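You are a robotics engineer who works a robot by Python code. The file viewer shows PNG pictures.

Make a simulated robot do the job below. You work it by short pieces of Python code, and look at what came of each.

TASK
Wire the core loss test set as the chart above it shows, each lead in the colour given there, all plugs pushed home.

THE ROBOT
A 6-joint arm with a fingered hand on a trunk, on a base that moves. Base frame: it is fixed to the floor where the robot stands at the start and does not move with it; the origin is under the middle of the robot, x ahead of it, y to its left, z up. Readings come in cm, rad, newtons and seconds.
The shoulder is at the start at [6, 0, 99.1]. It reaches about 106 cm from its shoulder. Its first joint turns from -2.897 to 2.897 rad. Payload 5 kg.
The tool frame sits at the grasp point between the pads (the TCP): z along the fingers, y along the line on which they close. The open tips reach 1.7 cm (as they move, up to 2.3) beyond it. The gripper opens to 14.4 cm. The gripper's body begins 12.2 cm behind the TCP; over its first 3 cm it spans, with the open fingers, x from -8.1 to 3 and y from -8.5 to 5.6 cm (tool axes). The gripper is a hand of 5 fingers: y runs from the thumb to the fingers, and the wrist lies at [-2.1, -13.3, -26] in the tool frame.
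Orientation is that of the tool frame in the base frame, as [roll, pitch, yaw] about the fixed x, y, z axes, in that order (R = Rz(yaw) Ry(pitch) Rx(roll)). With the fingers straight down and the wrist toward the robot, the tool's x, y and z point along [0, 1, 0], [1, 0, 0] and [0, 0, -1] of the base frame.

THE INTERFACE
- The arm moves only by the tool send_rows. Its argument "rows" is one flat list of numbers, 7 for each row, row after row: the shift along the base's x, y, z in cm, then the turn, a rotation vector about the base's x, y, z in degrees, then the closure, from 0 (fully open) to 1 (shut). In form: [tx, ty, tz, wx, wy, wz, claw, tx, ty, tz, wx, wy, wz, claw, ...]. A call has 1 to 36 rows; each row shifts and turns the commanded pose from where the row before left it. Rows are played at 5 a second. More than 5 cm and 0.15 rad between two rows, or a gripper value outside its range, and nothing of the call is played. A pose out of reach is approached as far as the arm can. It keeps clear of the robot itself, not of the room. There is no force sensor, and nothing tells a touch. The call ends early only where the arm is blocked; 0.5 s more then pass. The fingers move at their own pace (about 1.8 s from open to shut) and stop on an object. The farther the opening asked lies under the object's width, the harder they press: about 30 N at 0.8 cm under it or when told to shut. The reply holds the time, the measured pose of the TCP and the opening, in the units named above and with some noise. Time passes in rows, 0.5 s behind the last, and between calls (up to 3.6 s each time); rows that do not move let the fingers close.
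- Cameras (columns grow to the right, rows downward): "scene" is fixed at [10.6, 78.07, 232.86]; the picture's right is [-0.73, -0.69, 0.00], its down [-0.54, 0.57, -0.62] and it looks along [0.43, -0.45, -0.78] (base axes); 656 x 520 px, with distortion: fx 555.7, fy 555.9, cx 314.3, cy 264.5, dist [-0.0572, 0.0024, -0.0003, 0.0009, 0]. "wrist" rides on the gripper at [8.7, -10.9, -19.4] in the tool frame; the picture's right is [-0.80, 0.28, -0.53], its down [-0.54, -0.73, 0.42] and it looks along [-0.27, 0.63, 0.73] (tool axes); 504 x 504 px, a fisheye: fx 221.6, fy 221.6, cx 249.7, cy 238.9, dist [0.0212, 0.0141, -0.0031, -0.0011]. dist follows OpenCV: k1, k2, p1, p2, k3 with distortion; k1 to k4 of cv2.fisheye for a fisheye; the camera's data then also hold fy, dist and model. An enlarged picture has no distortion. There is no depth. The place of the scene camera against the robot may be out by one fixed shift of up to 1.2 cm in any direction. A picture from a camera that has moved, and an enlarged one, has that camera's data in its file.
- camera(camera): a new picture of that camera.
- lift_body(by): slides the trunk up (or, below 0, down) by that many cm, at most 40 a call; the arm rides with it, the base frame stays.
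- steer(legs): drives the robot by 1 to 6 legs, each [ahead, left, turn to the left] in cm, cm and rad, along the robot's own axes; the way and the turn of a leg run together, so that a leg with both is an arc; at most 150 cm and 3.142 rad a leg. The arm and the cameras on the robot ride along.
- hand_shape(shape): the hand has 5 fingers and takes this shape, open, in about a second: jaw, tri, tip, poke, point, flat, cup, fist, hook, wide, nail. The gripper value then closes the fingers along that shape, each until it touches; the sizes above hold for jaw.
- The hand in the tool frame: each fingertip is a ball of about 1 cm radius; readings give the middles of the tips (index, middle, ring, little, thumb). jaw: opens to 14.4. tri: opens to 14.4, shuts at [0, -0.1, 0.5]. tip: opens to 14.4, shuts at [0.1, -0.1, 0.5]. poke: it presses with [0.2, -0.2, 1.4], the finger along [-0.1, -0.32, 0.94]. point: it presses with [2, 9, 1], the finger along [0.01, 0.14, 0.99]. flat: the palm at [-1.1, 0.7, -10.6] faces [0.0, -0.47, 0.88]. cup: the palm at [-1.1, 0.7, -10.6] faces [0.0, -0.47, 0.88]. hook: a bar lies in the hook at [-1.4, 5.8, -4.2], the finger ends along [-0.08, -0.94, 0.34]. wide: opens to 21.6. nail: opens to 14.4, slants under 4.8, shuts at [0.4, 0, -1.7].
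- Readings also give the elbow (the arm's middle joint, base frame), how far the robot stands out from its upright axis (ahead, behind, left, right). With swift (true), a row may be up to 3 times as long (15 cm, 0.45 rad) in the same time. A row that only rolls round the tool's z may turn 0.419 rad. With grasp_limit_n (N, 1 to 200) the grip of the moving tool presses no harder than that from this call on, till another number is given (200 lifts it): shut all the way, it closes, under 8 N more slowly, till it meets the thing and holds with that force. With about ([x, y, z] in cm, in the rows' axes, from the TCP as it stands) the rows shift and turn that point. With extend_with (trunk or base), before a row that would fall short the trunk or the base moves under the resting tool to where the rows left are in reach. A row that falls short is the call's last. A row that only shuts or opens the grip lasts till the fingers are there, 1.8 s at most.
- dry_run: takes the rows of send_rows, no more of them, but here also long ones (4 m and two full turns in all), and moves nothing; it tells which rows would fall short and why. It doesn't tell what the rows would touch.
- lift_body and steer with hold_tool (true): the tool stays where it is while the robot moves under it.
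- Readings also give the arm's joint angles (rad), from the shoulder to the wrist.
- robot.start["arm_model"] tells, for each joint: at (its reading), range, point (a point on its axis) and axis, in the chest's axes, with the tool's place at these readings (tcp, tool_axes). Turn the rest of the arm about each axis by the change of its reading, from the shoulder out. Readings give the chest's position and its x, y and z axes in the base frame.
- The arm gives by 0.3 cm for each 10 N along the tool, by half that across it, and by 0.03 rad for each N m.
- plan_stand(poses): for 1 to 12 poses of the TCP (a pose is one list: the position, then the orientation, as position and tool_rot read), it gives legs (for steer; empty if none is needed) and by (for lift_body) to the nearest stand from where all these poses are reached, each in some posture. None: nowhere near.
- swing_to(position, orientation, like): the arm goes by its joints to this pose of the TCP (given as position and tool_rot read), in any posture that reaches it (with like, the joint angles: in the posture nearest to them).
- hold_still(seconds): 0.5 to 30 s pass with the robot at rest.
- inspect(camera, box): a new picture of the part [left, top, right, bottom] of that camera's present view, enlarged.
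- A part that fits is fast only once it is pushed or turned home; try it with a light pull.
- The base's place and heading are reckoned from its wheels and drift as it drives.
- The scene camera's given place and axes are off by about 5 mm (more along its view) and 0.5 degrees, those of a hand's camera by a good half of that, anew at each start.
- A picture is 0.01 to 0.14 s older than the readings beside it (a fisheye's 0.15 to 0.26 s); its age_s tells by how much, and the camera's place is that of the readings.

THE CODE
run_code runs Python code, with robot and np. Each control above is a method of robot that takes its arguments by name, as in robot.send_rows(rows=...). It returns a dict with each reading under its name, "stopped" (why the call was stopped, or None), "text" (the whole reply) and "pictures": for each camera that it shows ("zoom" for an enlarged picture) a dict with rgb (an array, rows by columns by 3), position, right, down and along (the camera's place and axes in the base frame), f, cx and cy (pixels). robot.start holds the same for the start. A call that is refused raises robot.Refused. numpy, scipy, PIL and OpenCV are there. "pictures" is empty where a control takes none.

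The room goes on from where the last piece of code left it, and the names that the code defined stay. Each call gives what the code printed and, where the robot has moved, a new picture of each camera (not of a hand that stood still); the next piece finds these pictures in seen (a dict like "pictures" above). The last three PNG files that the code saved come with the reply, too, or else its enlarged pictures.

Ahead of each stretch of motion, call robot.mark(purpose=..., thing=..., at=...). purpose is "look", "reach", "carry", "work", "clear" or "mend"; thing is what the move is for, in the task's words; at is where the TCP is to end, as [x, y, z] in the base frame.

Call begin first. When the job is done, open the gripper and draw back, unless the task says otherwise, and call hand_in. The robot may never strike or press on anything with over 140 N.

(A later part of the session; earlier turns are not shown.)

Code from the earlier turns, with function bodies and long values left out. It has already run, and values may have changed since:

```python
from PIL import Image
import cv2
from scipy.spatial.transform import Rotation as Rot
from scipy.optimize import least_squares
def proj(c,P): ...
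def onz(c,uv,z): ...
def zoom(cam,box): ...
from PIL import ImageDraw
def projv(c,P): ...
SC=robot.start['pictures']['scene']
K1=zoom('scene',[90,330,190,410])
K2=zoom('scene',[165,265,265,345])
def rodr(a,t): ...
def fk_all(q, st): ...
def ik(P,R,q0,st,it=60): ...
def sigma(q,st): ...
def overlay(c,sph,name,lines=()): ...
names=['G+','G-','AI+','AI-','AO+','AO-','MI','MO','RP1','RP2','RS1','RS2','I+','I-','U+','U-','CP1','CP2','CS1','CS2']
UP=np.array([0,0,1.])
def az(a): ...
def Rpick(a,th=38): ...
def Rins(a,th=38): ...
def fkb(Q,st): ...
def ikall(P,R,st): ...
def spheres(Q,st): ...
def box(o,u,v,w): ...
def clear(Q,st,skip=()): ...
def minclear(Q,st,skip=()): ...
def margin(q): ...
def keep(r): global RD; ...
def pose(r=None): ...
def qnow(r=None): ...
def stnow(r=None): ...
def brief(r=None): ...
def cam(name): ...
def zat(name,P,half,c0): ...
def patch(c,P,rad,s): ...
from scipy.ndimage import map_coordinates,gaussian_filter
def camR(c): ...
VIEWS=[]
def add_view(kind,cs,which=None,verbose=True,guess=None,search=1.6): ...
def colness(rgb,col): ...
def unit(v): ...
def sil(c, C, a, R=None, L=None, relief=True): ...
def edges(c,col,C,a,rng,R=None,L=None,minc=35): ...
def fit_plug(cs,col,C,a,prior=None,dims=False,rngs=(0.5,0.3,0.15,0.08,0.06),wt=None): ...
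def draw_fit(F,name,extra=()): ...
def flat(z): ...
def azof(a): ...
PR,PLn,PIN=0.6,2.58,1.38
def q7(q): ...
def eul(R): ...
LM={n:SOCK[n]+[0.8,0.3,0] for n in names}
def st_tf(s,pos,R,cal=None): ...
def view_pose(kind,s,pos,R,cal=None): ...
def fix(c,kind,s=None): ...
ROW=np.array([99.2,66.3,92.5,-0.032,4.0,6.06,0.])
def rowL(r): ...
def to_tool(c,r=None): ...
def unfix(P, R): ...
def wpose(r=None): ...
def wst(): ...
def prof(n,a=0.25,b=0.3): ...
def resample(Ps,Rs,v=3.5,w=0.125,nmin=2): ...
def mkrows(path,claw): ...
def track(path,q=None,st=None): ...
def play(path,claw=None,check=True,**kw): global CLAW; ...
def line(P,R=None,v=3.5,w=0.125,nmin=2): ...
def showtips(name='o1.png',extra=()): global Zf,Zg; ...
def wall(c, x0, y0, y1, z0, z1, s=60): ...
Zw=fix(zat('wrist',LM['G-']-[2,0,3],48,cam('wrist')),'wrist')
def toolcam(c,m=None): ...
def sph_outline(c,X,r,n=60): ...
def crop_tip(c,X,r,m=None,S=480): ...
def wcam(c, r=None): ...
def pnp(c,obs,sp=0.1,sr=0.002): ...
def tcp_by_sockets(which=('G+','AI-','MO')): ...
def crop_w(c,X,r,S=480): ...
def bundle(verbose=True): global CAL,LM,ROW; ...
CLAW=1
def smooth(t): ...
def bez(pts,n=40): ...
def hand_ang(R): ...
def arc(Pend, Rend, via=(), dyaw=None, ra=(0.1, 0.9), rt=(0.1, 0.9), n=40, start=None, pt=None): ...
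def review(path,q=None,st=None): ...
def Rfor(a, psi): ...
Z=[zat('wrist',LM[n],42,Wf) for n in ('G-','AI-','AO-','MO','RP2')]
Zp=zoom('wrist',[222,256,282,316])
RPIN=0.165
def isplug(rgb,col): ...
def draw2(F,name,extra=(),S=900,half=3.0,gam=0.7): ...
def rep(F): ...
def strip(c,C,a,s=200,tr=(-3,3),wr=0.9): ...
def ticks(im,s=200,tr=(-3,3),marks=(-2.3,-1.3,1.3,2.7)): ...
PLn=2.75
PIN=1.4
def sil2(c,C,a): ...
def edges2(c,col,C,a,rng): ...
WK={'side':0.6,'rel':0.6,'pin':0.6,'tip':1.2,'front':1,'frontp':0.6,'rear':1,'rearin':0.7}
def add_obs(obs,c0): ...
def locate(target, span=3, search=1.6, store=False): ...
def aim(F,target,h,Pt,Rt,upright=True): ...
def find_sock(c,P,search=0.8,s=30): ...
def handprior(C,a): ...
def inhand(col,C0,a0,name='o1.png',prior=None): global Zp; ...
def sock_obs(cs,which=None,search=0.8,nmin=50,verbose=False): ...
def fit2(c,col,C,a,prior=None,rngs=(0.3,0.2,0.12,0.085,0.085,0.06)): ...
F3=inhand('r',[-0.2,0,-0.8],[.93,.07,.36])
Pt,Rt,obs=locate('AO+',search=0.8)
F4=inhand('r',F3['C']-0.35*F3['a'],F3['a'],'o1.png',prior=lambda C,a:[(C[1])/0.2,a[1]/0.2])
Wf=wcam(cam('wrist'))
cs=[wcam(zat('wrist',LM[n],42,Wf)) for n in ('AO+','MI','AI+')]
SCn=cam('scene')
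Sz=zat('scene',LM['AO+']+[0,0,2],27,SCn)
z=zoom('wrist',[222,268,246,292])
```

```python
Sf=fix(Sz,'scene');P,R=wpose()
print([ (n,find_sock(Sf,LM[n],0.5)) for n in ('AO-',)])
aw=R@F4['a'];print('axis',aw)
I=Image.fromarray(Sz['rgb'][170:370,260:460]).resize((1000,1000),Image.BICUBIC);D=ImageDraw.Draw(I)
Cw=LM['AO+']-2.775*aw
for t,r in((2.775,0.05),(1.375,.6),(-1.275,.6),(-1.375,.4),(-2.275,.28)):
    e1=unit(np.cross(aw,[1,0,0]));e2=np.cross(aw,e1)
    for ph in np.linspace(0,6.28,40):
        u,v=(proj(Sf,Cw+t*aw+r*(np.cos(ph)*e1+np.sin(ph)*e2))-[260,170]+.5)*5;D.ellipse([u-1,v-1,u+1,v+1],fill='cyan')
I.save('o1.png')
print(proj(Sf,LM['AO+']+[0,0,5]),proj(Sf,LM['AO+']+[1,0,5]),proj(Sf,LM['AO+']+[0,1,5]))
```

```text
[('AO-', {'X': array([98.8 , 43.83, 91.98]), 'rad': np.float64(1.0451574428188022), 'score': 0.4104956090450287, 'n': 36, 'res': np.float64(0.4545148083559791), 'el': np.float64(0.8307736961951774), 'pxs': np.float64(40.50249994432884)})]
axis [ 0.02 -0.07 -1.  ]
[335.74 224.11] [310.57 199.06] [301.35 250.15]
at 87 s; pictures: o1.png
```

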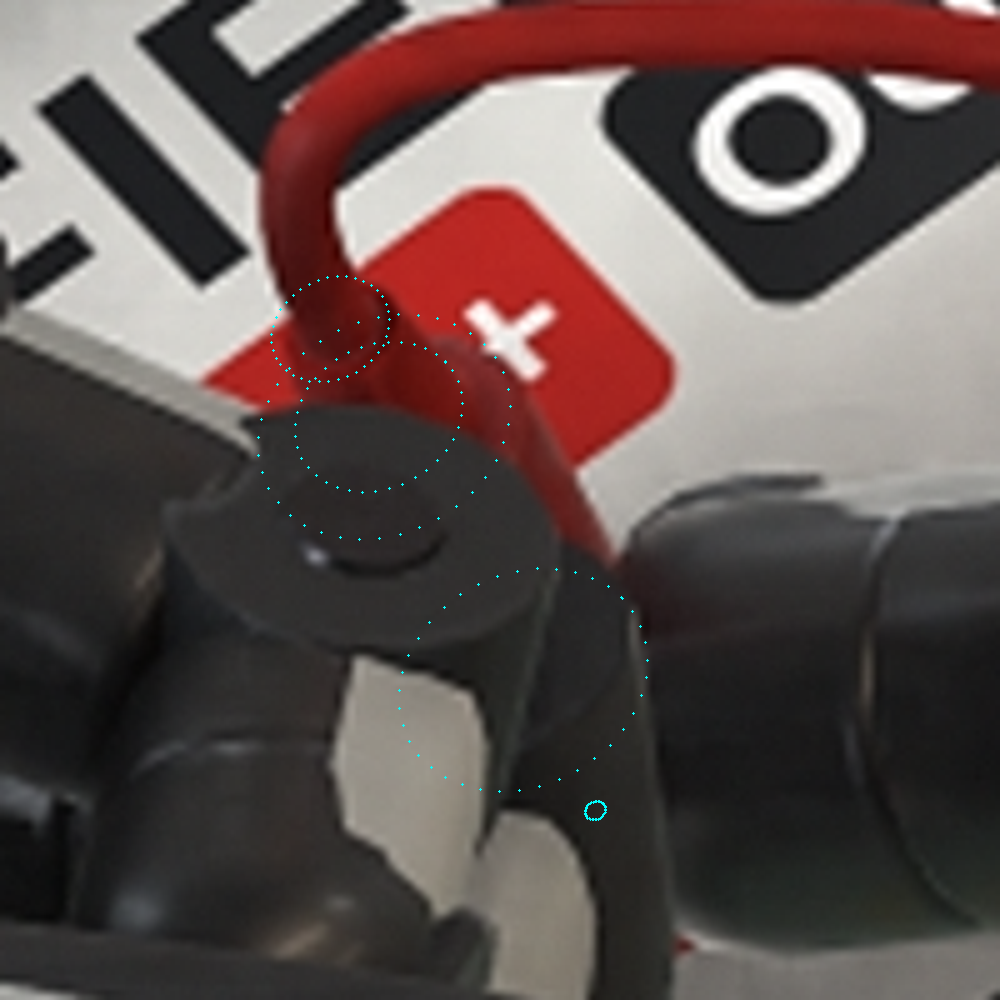

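```python
def rowframe():
    e=np.array([np.sin(ROW[3]),-np.cos(ROW[3]),0]);return np.array([ROW[0],ROW[1],ROW[2]-40*ROW[6]]),unit(e+[0,0,ROW[6]]),np.array([e[1],-e[0],0])
WS=50
def wallpt(s,z,x0): o,e,n=rowframe();return o+np.multiply.outer(s,e)+np.multiply.outer(z,UP)+x0*n
def wallimg(cs,x0,s0=-3,s1=90):
    S,Z_=np.meshgrid(np.arange(s0,s1,1/WS),np.arange(-0.3,-5.8,-1/WS));Q=wallpt(S,Z_,x0);out=np.zeros(S.shape+(3,),np.uint8);q=np.zeros(S.shape);src=-np.ones(S.shape,int)
    for i,c in enumerate(cs):
        dep=(Q-c['position'])@c['along'];uv=projv(c,Q).astype(np.float32);h,w=c['rgb'].shape[:2]
        m=np.minimum(np.minimum(uv[...,0],w-1-uv[...,0]),np.minimum(uv[...,1],h-1-uv[...,1]));ok=(m>q)&(dep>2)
        out[ok]=cv2.remap(np.ascontiguousarray(c['rgb']),uv[...,0],uv[...,1],cv2.INTER_LINEAR)[ok];q[ok]=m[ok];src[ok]=i
    return out,src
def setpose(c,p,R): d=dict(c);d.update(position=p,right=R[:,0],down=R[:,1],along=R[:,2]);return d
V=VIEWS[-1];pos,Rv=view_pose('wrist',1,V['pos'],V['R']);p1,R1,e=pnp(setpose({},pos,Rv),V['obs']);ref=[setpose(z,p1,R1) for z in Z]
def wallmatch(A,srcA,cs,x0,s0=-3,s1=90,rng=0.7):
    B,srcB=wallimg(cs,x0,s0,s1);gA=A[...,1].astype(np.float32);gB=B[...,1].astype(np.float32);H=22;m=int(rng*WS);out=[]
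    msk=cv2.erode(((srcA>=0)&(srcB>=0)).astype(np.uint8),np.ones((2*H+9,2*H+9),np.uint8));msk[:H+14]=0;msk[-H-14:]=0;msk[:,:H+m]=0;msk[:,-H-m:]=0
    pts=cv2.goodFeaturesToTrack(gA,150,0.03,28,mask=msk,blockSize=15)
    if pts is None: return out
    gB=cv2.copyMakeBorder(gB,m,m,m,m,cv2.BORDER_REPLICATE)
    for u,v in pts[:,0].astype(int):
        r=cv2.matchTemplate(gB[v-H:v+H+2*m+1,u-H:u+H+2*m+1],gA[v-H:v+H+1,u-H:u+H+1],cv2.TM_CCOEFF_NORMED);_,sc,_,(x,y)=cv2.minMaxLoc(r)
        if sc<0.88 or min(x,y)==0 or max(x,y)==2*m: continue
        dx=0.5*(r[y,x-1]-r[y,x+1])/(r[y,x-1]-2*r[y,x]+r[y,x+1]);dy=0.5*(r[y-1,x]-r[y+1,x])/(r[y-1,x]-2*r[y,x]+r[y+1,x])
        f=lambda u,v:wallpt(np.array(s0+u/WS),np.array(-0.3-v/WS),x0)
        out.append((f(u,v),f(u+x+dx-m,v+y+dy-m)))
    return out
# depth of the front faces: the old pick view against the hover view
Wz0=dict(Zw)
for x0 in (2.3,2.5,2.7):
    A,sA=wallimg(ref,x0,-3,40);M=wallmatch(A,sA,[setpose(K1,*view_pose('scene',1,np.array(K1['position']),Rot.from_matrix(camR(K1)).as_matrix()))],x0,-3,40)
    if M: d=np.array([b-a for a,b in M]);print(x0,len(M),np.median(d,0),d.std(0))
Image.fromarray(A).save('o1.png')
```

```text
2.3 53 [-0.   -0.09 -0.33] [0.   0.06 0.01]
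2.5 48 [-0.   -0.02 -0.06] [0.   0.01 0.01]
2.7 50 [0.   0.06 0.21] [0.   0.05 0.02]
at 87 s; pictures: none, as the robot has not moved
```

```python
X0=2.54
WALL,WSRC=wallimg([fix(K,'scene') for K in (K1,K2)],X0,-3,57)
A_,sA_=wallimg(ref,X0,-3,57)
def wall_locate(target,A=None,sA=None,span=(-14,-7,0,7,14),s1=57,sock=None):
    c0=cam('wrist');Wf=wcam(c0);o,e,n=rowframe();s=(LM[target]-o)@e;cs=[]
    for ds in span:
        X=wallpt(np.array(s+ds),np.array(-2.5),X0)
        if -3<s+ds<s1 and np.hypot(*(proj(Wf,X)-[250,239]))<200: cs.append(wcam(zat('wrist',X,50,Wf)))
    p,Rc=Wf['position'],camR(Wf)
    for it in range(2):
        M=wallmatch(WALL if A is None else A,WSRC if A is None else sA,[setpose(c,p,Rc) for c in cs],X0,-3,s1)
        L=np.array([a for a,b in M]);Dn=np.array([unit(Rc.T@(b-p)) for a,b in M]);p0,R0_=Wf['position'],camR(Wf)
        def res(x):
            X=(L-p0-x[:3])@(R0_@Rot.from_rotvec(x[3:]).as_matrix());d=np.linalg.norm(X,axis=1)[:,None]
            return np.r_[((X/d-Dn)*d/0.015).ravel(),x[:3]/0.2,x[3:]/0.002]
        f=least_squares(res,np.zeros(6),x_scale=[1,1,1,.03,.03,.03],loss='soft_l1');p=p0+f.x[:3];Rc=R0_@Rot.from_rotvec(f.x[3:]).as_matrix()
    t=toolcam({});Rt=Rc@camR(t).T;Pt=p-Rt@t['position'];print('wall',len(M),'e %.2f'%np.sqrt((f.fun[:-6]**2).mean()),'shift',Pt-wpose()[0],f.x[3:]*1000)
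    return Pt,Rt
for A,sA in ((None,None),(A_,sA_)):
    Pt,Rt=wall_locate('AO+',A,sA);aim(F4,'AO+',0,Pt,Rt);print(' tip',(Pt+Rt@F4['tip']-LM['AO+']).round(3).tolist(),'top',Pt+Rt@(F4['C']-2.275*F4['a'])-LM['AO+'],'view',unit(LM['AO+']-Pt-Rt@toolcam({})['position']))
# the top end as the scene camera sees it
print('scene top',onz(Sf,(260+340/5-.5,170+335/5-.5),LM['AO+'][2]+5.04)-LM['AO+'])
```

```text
wall 150 e 0.47 shift [-0.14 -0.09 -0.01] [ 2.31 -1.14  0.67]
tip-socket [ 0.12 -0.03  0.01] tilt 4.2
 tip [0.118, -0.029, 0.012] top [0.02 0.33 5.05] view [ 0.99 -0.13 -0.03]
wall 110 e 0.26 shift [-0.14 -0.09  0.  ] [1.18 1.37 0.72]
tip-socket [ 0.12 -0.03  0.02] tilt 4.2
 tip [0.12, -0.027, 0.023] top [0.01 0.33 5.06] view [ 0.99 -0.13 -0.03]
scene top [-0.16  0.35  5.04]
at 87 s; pictures: 273_zoom.png, 274_zoom.png, 275_zoom.png
```

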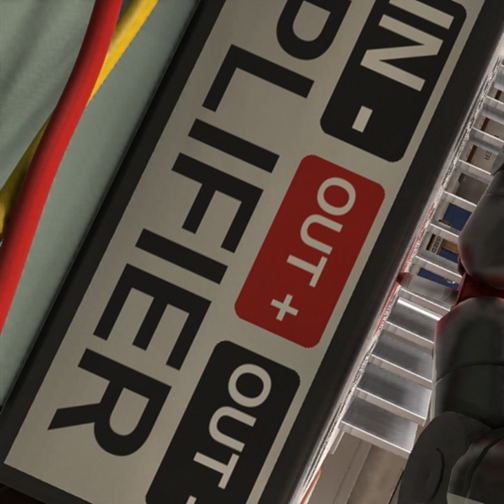

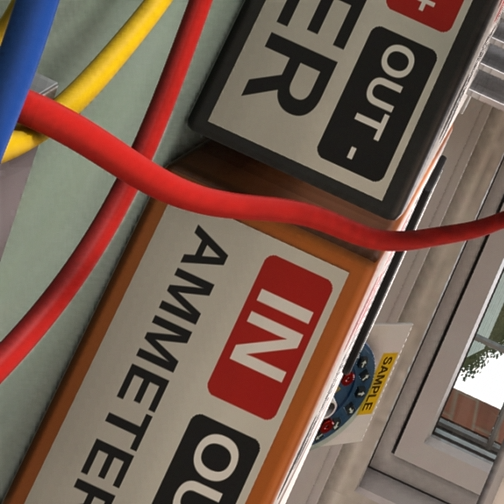

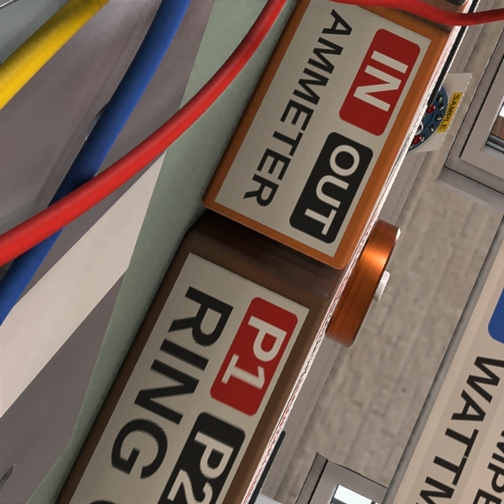

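```python
def nudge(*steps,claw=None,settle=1,**kw):
    global CLAW
    CLAW=CLAW if claw is None else claw;rows=[]
    for s in steps: s=list(s)+[0]*(6-len(s));rows+=[*map(float,s),CLAW]
    rows+=[0,0,0,0,0,0,CLAW]*settle;keep(robot.send_rows(rows=rows,**kw));brief()
def check(col,F,target,name='o1.png',prior=None):
    F=inhand(col,F['C'],F['a'],None,prior or (lambda C,a:[(C[1])/0.2,a[1]/0.2]));Pt,Rt=wall_locate(target);aim(F,target,0,Pt,Rt)
    if name: draw2(F,name,extra=[Rt.T@(LM[target]-Pt)])
    return F,Pt,Rt
nudge([0,0,0.25],[0.15,0.02,0],[0,0,-0.2],[0,0,-0.2])
F5,Pt,Rt=check('r',F4,'AO+')
```

```text
t 87.7 stop None pos [99.66, 47.62, 93.82] rot [-2.988, 1.229, 2.671] w 0.34 tips [0.51, 1.05, -1.6] [0.09, -1.38, -1.82] q [-0.11  0.69  2.02  0.35 -0.98 -1.18] st [ 20.8   45.55 116.04   0.01]
C [-0.88  0.32 -0.62] a [0.92 0.01 0.39] theta 22.7 tip [1.68 0.36 0.45] rms 0.28 {'side': 20, 'rel': 4, 'pin': 11, 'tip': 1, 'front': 8, 'frontp': 0, 'rear': 2, 'rearin': 19} [0.01 0.02 0.02]
wall 150 e 0.52 shift [-0.12 -0.13 -0.03] [ 2.53 -0.79  0.21]
tip-socket [ 0.55 -0.09  0.05] tilt 3.9
at 88 s; pictures: scene, wrist, o1.png
```

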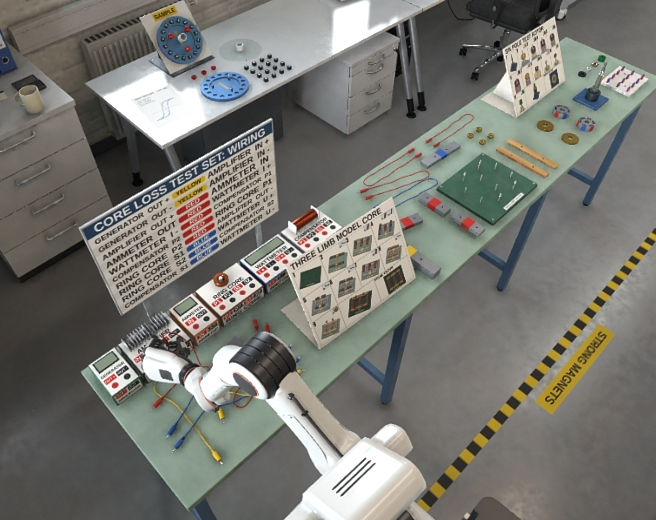

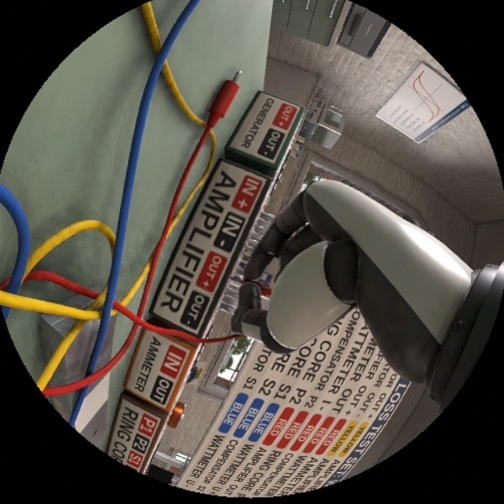

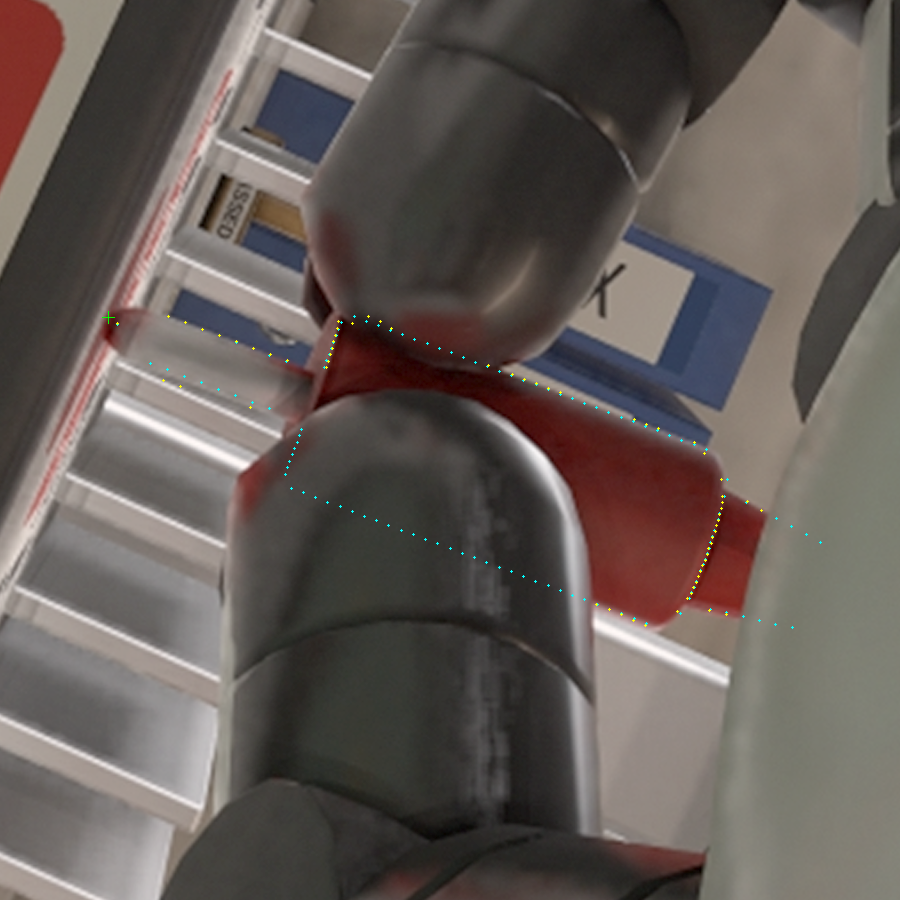

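```python
SCn=cam('scene');Sz=zat('scene',LM['AO+']+[0,0,2],27,SCn);Sf=fix(Sz,'scene')
I=Image.fromarray(Sz['rgb'][170:370,260:460]).resize((1000,1000),Image.BICUBIC);D=ImageDraw.Draw(I)
for z,r in((5.05,.28),(4.05,.6),(1.4,.6)):
    for ph in np.linspace(0,6.28,40):
        u,v=(proj(Sf,LM['AO+']+[r*np.cos(ph),0.07*z+r*np.sin(ph),z])-[260,170]+.5)*5;D.ellipse([u-1,v-1,u+1,v+1],fill='cyan')
I.save('o1.png')
st_=[strip(F['c'],F['C'],F['a']) for F in (F3,F4,F5)]
Image.fromarray(np.vstack([ticks((255*(s/255.)**0.6).astype(np.uint8),marks=(-2.275,-1.375,1.375,2.775)) for s in st_])).save('o2.png')
```

```text
at 88 s; pictures: o1.png, o2.png
```

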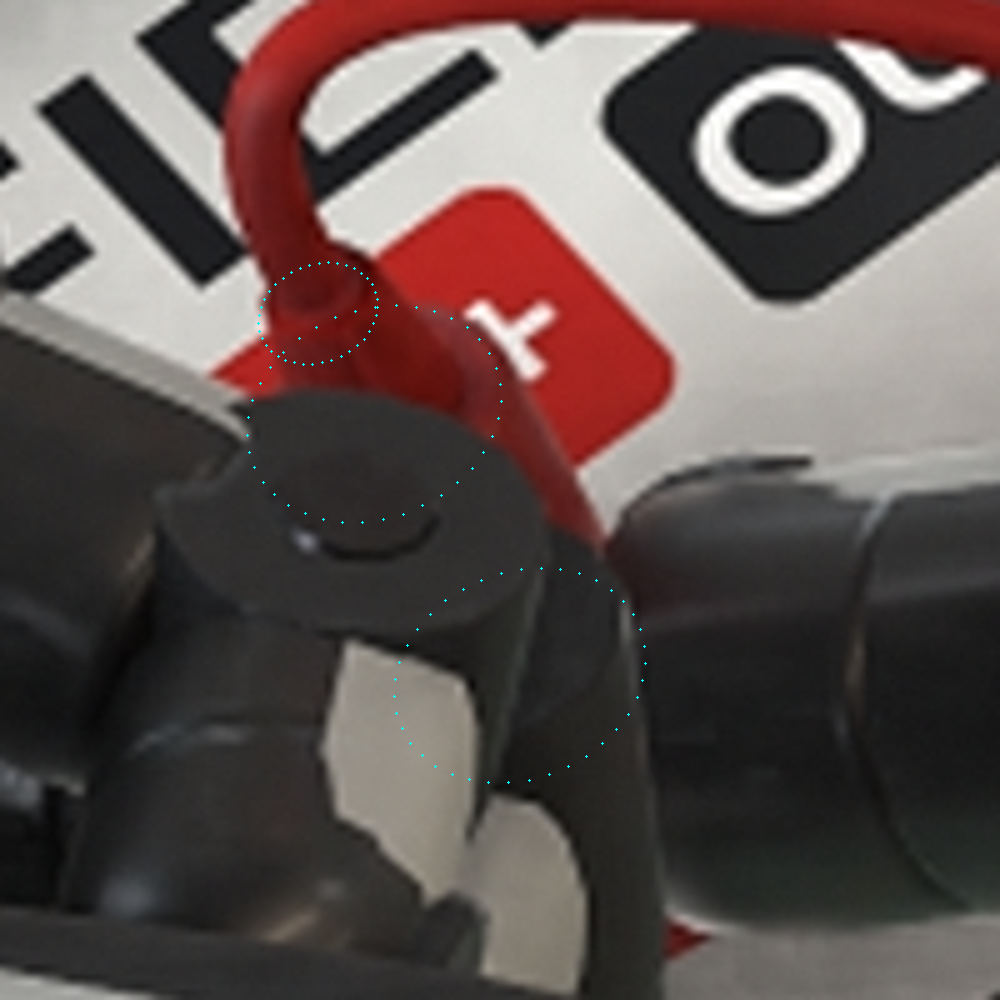

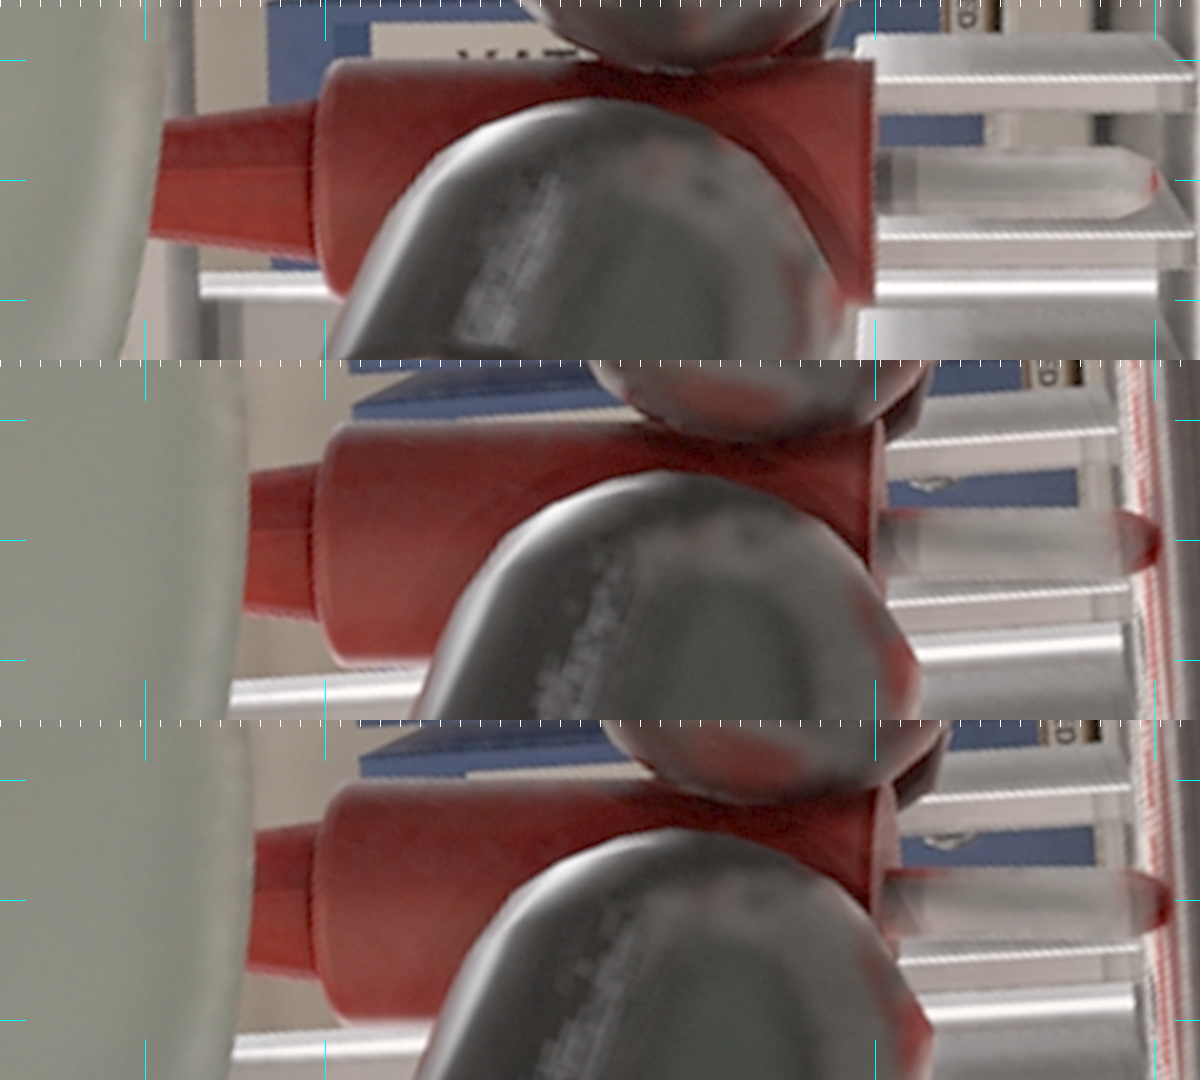

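```python
PLn=2.7;PIN=1.39
nudge([0,0,0.25],[0,0,0.25],settle=2)
F6=inhand('r',[-0.75,0.05,-0.95],[0.95,-0.03,0.28],None,lambda C,a:[(C[1]-0.0)/0.1,a[1]/0.2]);Pt,Rt=wall_locate('AO+');aim(F6,'AO+',0,Pt,Rt)
def showstrip(F): return ticks((255*(strip(F['c'],F['C'],F['a'])/255.)**0.6).astype(np.uint8),marks=(-PLn/2-.9,-PLn/2,PLn/2,PLn/2+PIN))
Image.fromarray(np.vstack([draw2(F6,None,S=1200,half=3.0,extra=[Rt.T@(LM['AO+']-Pt)])[200:1000],showstrip(F6)])).save('o1.png')
def scene_top(F,Pt,Rt,name='o2.png'):
    C=Pt+Rt@F['C'];a=Rt@F['a'];Sz=zat('scene',C,27,SC);Sf=fix(Sz,'scene');u0,v0=(proj(Sf,C-0.3*a)-100).astype(int)
    I=Image.fromarray(Sz['rgb'][v0:v0+200,u0:u0+200]).resize((800,800),Image.BICUBIC);D=ImageDraw.Draw(I);e1=unit(np.cross(a,[1,0.1,0]));e2=np.cross(a,e1)
    for t,r in((PLn/2+PIN,.08),(PLn/2,.6),(-PLn/2+.1,.6),(-PLn/2-.9,.28)):
        for ph in np.linspace(0,6.28,30):
            u,v=(proj(Sf,C+t*a+r*(np.cos(ph)*e1+np.sin(ph)*e2))-[u0,v0]+.5)*4;D.ellipse([u-1,v-1,u+1,v+1],fill='cyan')
    I.save(name);return Sf
scene_top(F6,Pt,Rt);
```

```text
t 88.5 stop None pos [99.68, 47.52, 93.85] rot [-2.985, 1.226, 2.673] w 0.34 tips [0.51, 1.05, -1.6] [0.3, -1.4, -1.79] q [-0.11  0.68  2.02  0.35 -0.97 -1.18] st [ 20.84  45.55 116.02   0.01]
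C [-0.58  0.02 -0.98] a [0.93 0.05 0.36] theta 21.4 tip [1.97 0.14 0.01] rms 0.50 {'side': 25, 'rel': 5, 'pin': 13, 'tip': 0, 'front': 8, 'frontp': 0, 'rear': 2, 'rearin': 18} [-0.    0.16 -0.01]
wall 150 e 0.48 shift [-0.15 -0.11  0.03] [ 3.45 -1.42  0.96]
tip-socket [-0.   -0.05  0.04] tilt 1.7
at 89 s; pictures: scene, wrist, o1.png, o2.png
```

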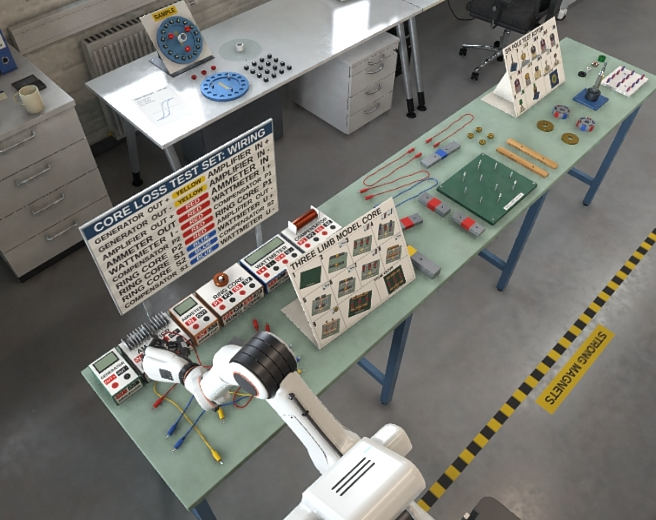

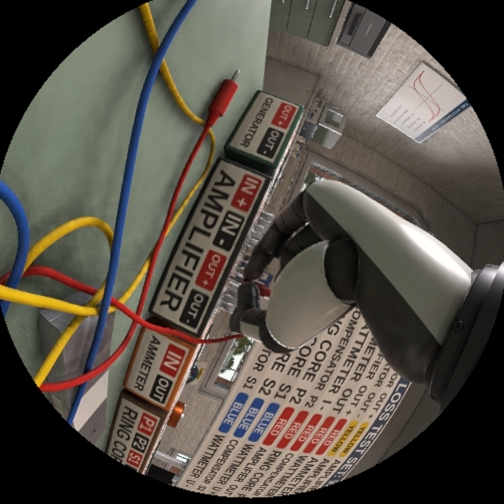

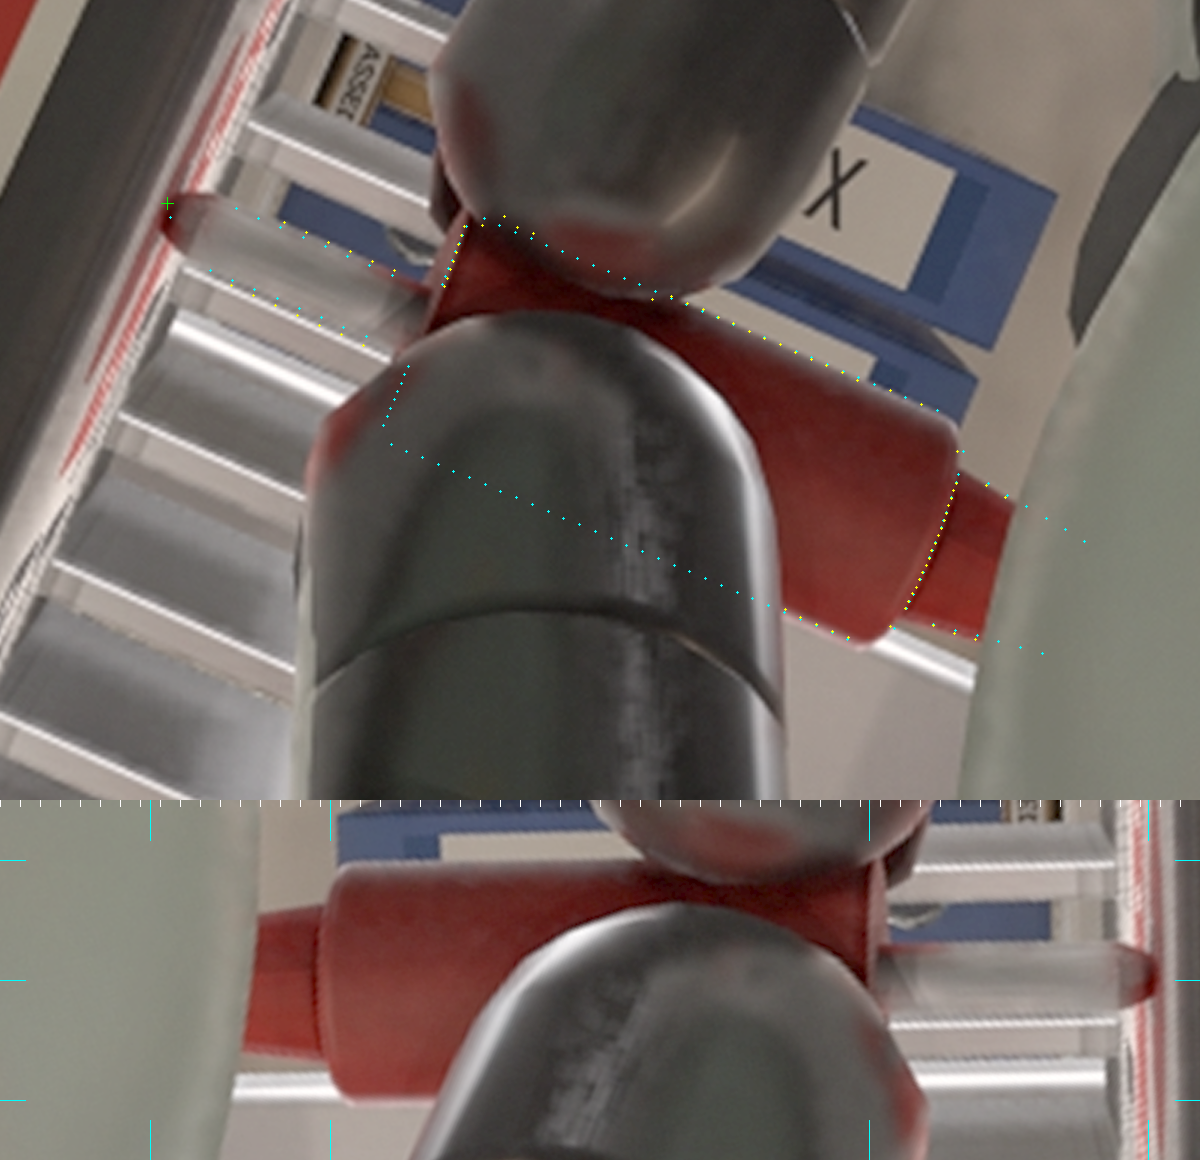

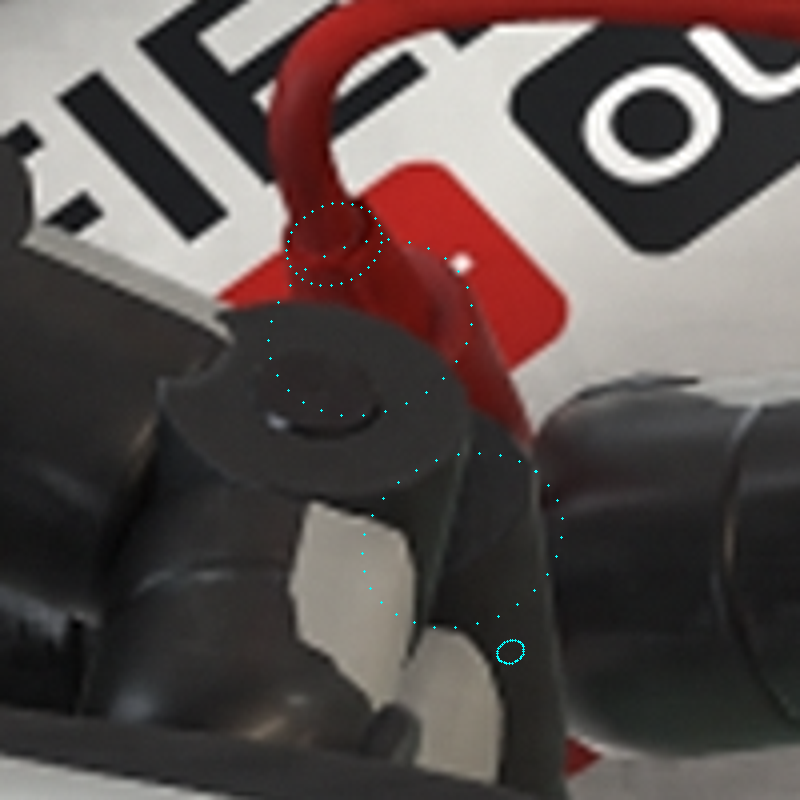

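```python
def sil2(c,C,a):
    o=np.array(c['position']);w=o-C;v=w-(w@a)*a;D=np.linalg.norm(v);v/=D;b=np.cross(a,v);out=[];h=PLn/2
    for sg in(1,-1):
        n=PR/D*v+sg*np.sqrt(1-(PR/D)**2)*b
        for t in np.linspace(-h+.17,h-.07,30): out.append((t,PR*n,n,'side'))
        for t in np.linspace(.2,.75,6): out.append((-h-t,(0.395-0.135*t)*sg*b,unit(sg*b-0.13*a),'rel'))
        for t in np.linspace(.25,1.1,8): out.append((h+t,RPIN*sg*b,sg*b,'pin'))
    for e,Re in((1,0.595),(-1,0.51)):
        t0=e*h;facing=e*(w@a-t0)>0
        for s in np.linspace(-.92,.92,29):
            n=(-1 if facing and e==-1 else 1)*np.sqrt(1-s*s)*v+s*b;lat=abs(s)*Re;k='front' if e==1 else 'rear'
            if e==1 and lat<0.2: k='frontp'
            if e==-1 and lat<0.44:
                if lat>(0.3 if facing else 0.35): continue
                k='rearin'
                if facing: n=(np.sqrt(0.395**2-lat**2)*v+s*Re*b)/Re
            Pc=C+t0*a+Re*n;N=unit(np.cross(np.cross(a,n),Pc-o));N*=np.sign(N@(e*a));out.append((t0,Re*n,N,k))
    out.append((h+PIN,0*a,a,'tip'))
    return out
def edges2(c,col,C,a,rng):
    if '_s' not in c: c['_s']=gaussian_filter(c['rgb'].astype(np.float32),(0.6,0.6,0))
    F=c['_s'];S=sil2(c,C,a);P=np.array([C+t*a+r for t,r,_,_ in S]);uv=projv(c,P)
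    nn=projv(c,P+0.01*np.array([s[2] for s in S]))-uv;nn/=np.linalg.norm(nn,axis=1)[:,None]
    pxs=c['f']/((C-c['position'])@c['along']);k0=max(1.0,c['f']/1300);m=max(1.5,rng*pxs);pad=int(round(10*k0));ts=np.arange(-int(4*m)-2*pad,int(4*m)+2*pad+1)*0.25
    pr=np.stack([map_coordinates(F[...,j],[uv[:,1:]+nn[:,1:]*ts,uv[:,:1]+nn[:,:1]*ts],order=1,mode='nearest') for j in range(3)],-1)
    E=[];h,w=F.shape[:2];fine=rng<0.09
    for i,s in enumerate(S):
        if not(3<uv[i,0]<w-4 and 3<uv[i,1]<h-4): continue
        p=pr[i];gr=np.gradient(p,axis=0);sl=slice(2*pad,-2*pad);kd=s[3];front=kd in('front','frontp')
        if kd in('pin','tip','rearin') and not fine: continue
        if kd=='rearin': sc=-gr.sum(1)[sl]
        elif fine and not front: sc=np.linalg.norm(gr,axis=1)[sl]
        else: sc=-np.gradient(colness(p,col)/(p.sum(1)+30))[sl]
        k=np.argmax(sc)
        if k in(0,len(sc)-1): continue
        k+=2*pad;d=p[k-pad]-p[k+pad]
        if kd=='rearin':
            if not(isplug(p[k-2*pad],col) and isplug(p[k+2*pad],col)): continue
            hp=pad//2;g=np.clip(-gr[k-hp:k+hp+1].sum(1),0,None);tt=ts[k-hp:k+hp+1]
            if g.sum()<6: continue
        else:
            if kd not in('pin','tip') and (not isplug(p[k-2*pad],col) or (isplug(p[k+pad],col) and not front)): continue
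            if np.linalg.norm(d)<(25 if kd in('pin','tip') else 15): continue
            hp=int(0.7*pad) if front else pad
            g=np.clip(-(gr[k-hp:k+hp+1]@d),0,None);tt=ts[k-hp:k+hp+1]
        if g.max()<=0: continue
        g=np.clip(g-0.5*g.max(),0,None);E.append((s[0],s[1],uv[i]+(g@tt)/g.sum()*nn[i],nn[i],kd,pxs))
    return E
def fit2(c,col,C,a,prior=None,rngs=(0.3,0.2,0.12,0.085,0.085,0.06)):
    C=np.array(C,float);a=unit(a);o=np.array(c['position'])
    def frame(C,a):
        w=o-C;v=unit(w-(w@a)*a);return v,np.cross(a,v),w@a
    for it,rng in enumerate(rngs):
        E=edges2(c,col,C,a,rng)
        if len(E)<6: return None
        t,r,uv,nn=[np.array([e[j] for e in E]) for j in range(4)];wk=np.array([WK[e[4]] for e in E]);pxs=E[0][5];kd=np.array([e[4] for e in E])
        v,b,_=frame(C,a);rv=r@v;rb=r@b;re=kd=='rear'
        e1=unit(np.cross(a,[0.3,0.2,1]));e2=np.cross(a,e1);sg=(0.01 if it==len(rngs)-1 else rng/3.5)*pxs
        def res(p):
            C2=C+p[:3];a2=unit(a+p[3]*e1+p[4]*e2);v,b,wa=frame(C2,a2);q=np.where(re,np.abs(rv)*np.sign(wa+PLn/2),rv)
            P=C2+np.outer(t*(1+p[8]),a2)+np.outer(q,v)+np.outer(rb*(1+(kd=='rel')*p[5]+(kd=='pin')*p[6]+(kd=='side')*p[7]),b);x=((projv(c,P)-uv)*nn).sum(1)/sg
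            return np.r_[wk*np.sign(x)*np.sqrt(np.log1p(x*x)),p[5:]*[10,10,30,200],p[:5]*0.3,prior(C2,a2) if prior else []]
        f=least_squares(res,np.zeros(9),x_scale=[1,1,1,.3,.3,.3,.3,.3,.03],max_nfev=40);p=f.x
        a=unit(a+p[3]*e1+p[4]*e2);C=C+p[:3]
    kinds={k:int((kd==k).sum()) for k in WK}
    return dict(C=C,a=a,E=E,c=c,col=col,kinds=kinds,rms=float(np.median(np.abs(f.fun[:len(E)]/wk))),tip=C+(PLn/2+PIN)*a,rad=p[5:]*100)
loose=lambda C,a:[(C[1]+0.08)/0.5,a[1]/0.3]
for F in (F3,F4,F5,F6): rep(fit2(F['c'],'r',F['C'],F['a'],loose))
nudge([0,0,0.2],[0,0,0.2],settle=2)
F7=inhand('r',F6['C'],F6['a'],None,loose);Pt,Rt=wall_locate('AO+');aim(F7,'AO+',0,Pt,Rt)
Image.fromarray(np.vstack([draw2(F7,None,S=1200,half=3.0,extra=[Rt.T@(LM['AO+']-Pt)])[200:1000],showstrip(F7)])).save('o1.png');scene_top(F7,Pt,Rt);
```

```text
C [ 0.02 -0.16 -1.09] a [0.96 0.02 0.28] theta 16.2 tip [ 2.65 -0.12 -0.33] rms 0.29 {'side': 19, 'rel': 11, 'pin': 5, 'tip': 1, 'front': 17, 'frontp': 11, 'rear': 2, 'rearin': 21} [ 1.81 -0.4  -1.15 -0.01]
C [-0.51 -0.02 -1.17] a [ 0.94 -0.04  0.33] theta 19.0 tip [ 2.08 -0.12 -0.28] rms 0.24 {'side': 18, 'rel': 6, 'pin': 11, 'tip': 1, 'front': 9, 'frontp': 6, 'rear': 2, 'rearin': 20} [ 1.56 12.8   0.73 -0.05]
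C [-0.55 -0.02 -1.17] a [ 0.96 -0.05  0.28] theta 16.4 tip [ 2.08 -0.17 -0.4 ] rms 0.25 {'side': 20, 'rel': 6, 'pin': 12, 'tip': 1, 'front': 8, 'frontp': 4, 'rear': 2, 'rearin': 20} [ 0.94 13.62 -0.02 -0.05]
C [-0.45 -0.1  -1.16] a [0.96 0.   0.28] theta 16.1 tip [ 2.18 -0.09 -0.4 ] rms 0.29 {'side': 24, 'rel': 6, 'pin': 16, 'tip': 1, 'front': 8, 'frontp': 4, 'rear': 2, 'rearin': 20} [ 1.89 15.36 -0.27 -0.07]
t 89.4 stop None pos [99.56, 47.55, 94.33] rot [-2.985, 1.226, 2.671] w 0.37 tips [0.51, 1.05, -1.6] [0.41, -1.39, -1.77] q [-0.11  0.67  2.03  0.35 -0.97 -1.19] st [ 20.86  45.55 116.03   0.01]
C [-0.43 -0.06 -1.07] a [0.96 0.01 0.29] theta 16.7 tip [ 2.19 -0.04 -0.28] rms 0.25 {'side': 20, 'rel': 6, 'pin': 15, 'tip': 1, 'front': 8, 'frontp': 4, 'rear': 2, 'rearin': 20} [ 2.09  4.44 -1.81  0.01]
wall 150 e 0.47 shift [-0.1  -0.14 -0.09] [ 4.73 -1.22  1.09]
tip-socket [-0.48 -0.01  0.29] tilt 4.1
at 89 s; pictures: scene, wrist, o1.png, o2.png
```

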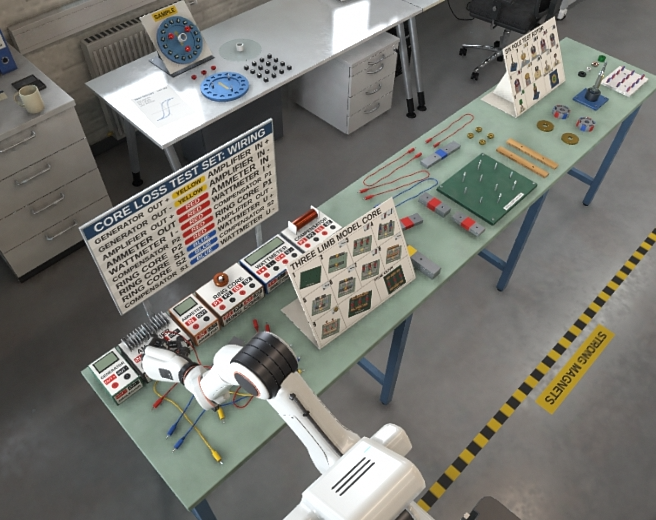

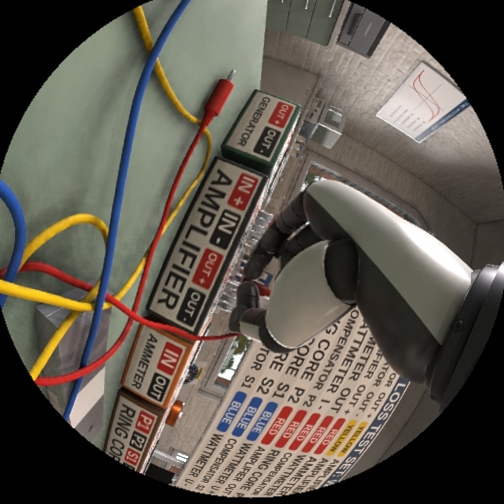

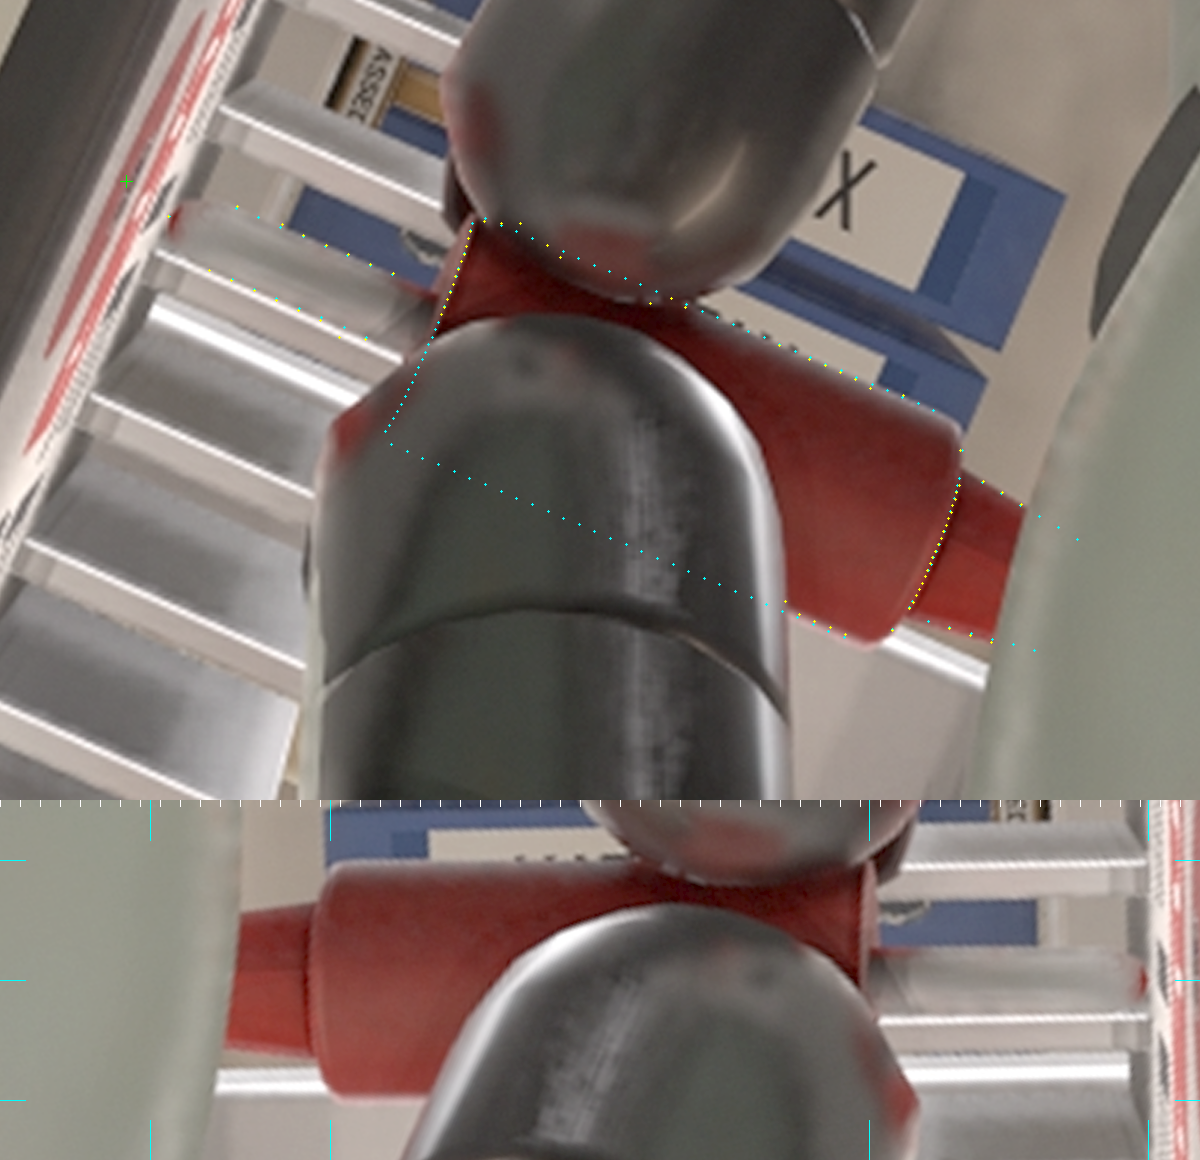

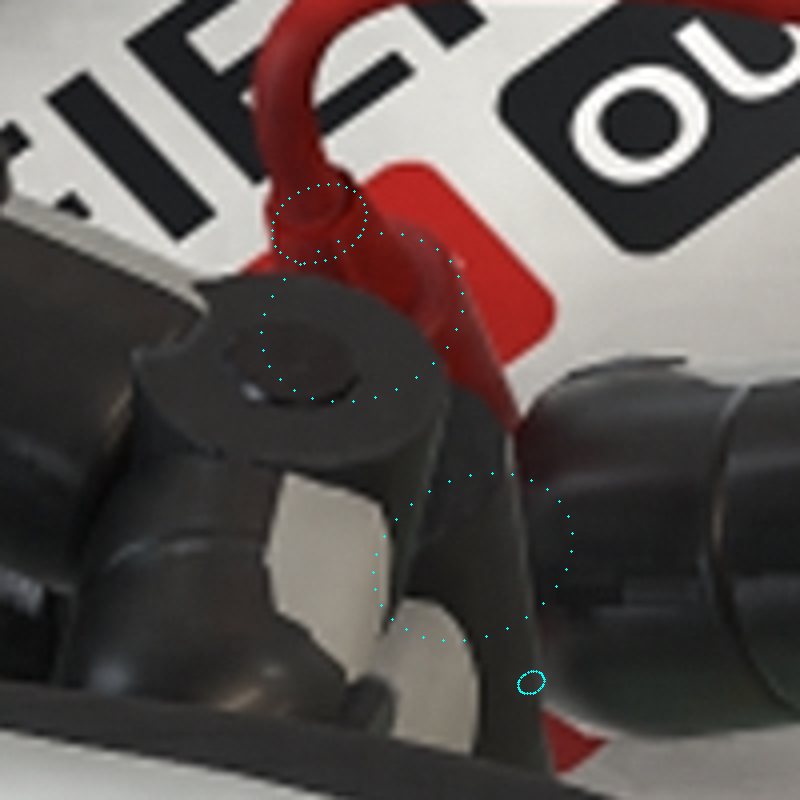

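```python
PLn=2.712
def refit(F,prior=None): return fit2(F['c'],F['col'],F['C'],F['a'],prior or loose)
F7=refit(F7);rep(F7)
Pn,Rn=aim(F7,'AO+',0.25,Pt,Rt)
path=line(Pn,Rn,v=0.3,w=0.03);play(path+[path[-1]]*2)
def look(col,F,target,scene=True):
    F=inhand(col,F['C'],F['a'],None,loose);Pt,Rt=wall_locate(target);aim(F,target,0,Pt,Rt)
    Image.fromarray(np.vstack([draw2(F,None,S=1200,half=3.0,extra=[Rt.T@(LM[target]-Pt)])[200:1000],showstrip(F)])).resize((900,870),Image.LANCZOS).save('o1.png')
    if scene: scene_top(F,Pt,Rt)
    return F,Pt,Rt
F8,Pt,Rt=look('r',F7,'AO+')
```

```text
C [-0.45 -0.03 -1.02] a [0.96 0.   0.28] theta 16.4 tip [ 2.18 -0.02 -0.25] rms 0.24 {'side': 20, 'rel': 6, 'pin': 15, 'tip': 1, 'front': 8, 'frontp': 4, 'rear': 2, 'rearin': 20} [ 2.58  4.83 -1.54 -0.01]
tip-socket [-0.44 -0.01  0.29] tilt 4.5
t 90.7 stop None pos [99.75, 47.61, 94.27] rot [-3.125, 1.288, 2.539] w 0.37 tips [0.51, 1.05, -1.6] [0.41, -1.39, -1.77] q [-0.11  0.72  2.03  0.39 -1.11 -1.13] st [ 20.86  45.55 116.03   0.01]
  err [-0.09  0.06 -0.08] [-3.  2.  1.] rows 6
C [-0.46 -0.06 -1.  ] a [0.96 0.02 0.28] theta 16.0 tip [ 2.18 -0.01 -0.25] rms 0.21 {'side': 24, 'rel': 7, 'pin': 11, 'tip': 1, 'front': 8, 'frontp': 3, 'rear': 2, 'rearin': 21} [-0.84  4.45 -0.8   0.  ]
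wall 150 e 0.48 shift [-0.03 -0.14  0.04] [ 2.65 -0.46  0.98]
tip-socket [-0.01  0.07  0.3 ] tilt 0.8
at 91 s; pictures: scene, wrist, o1.png, o2.png
```

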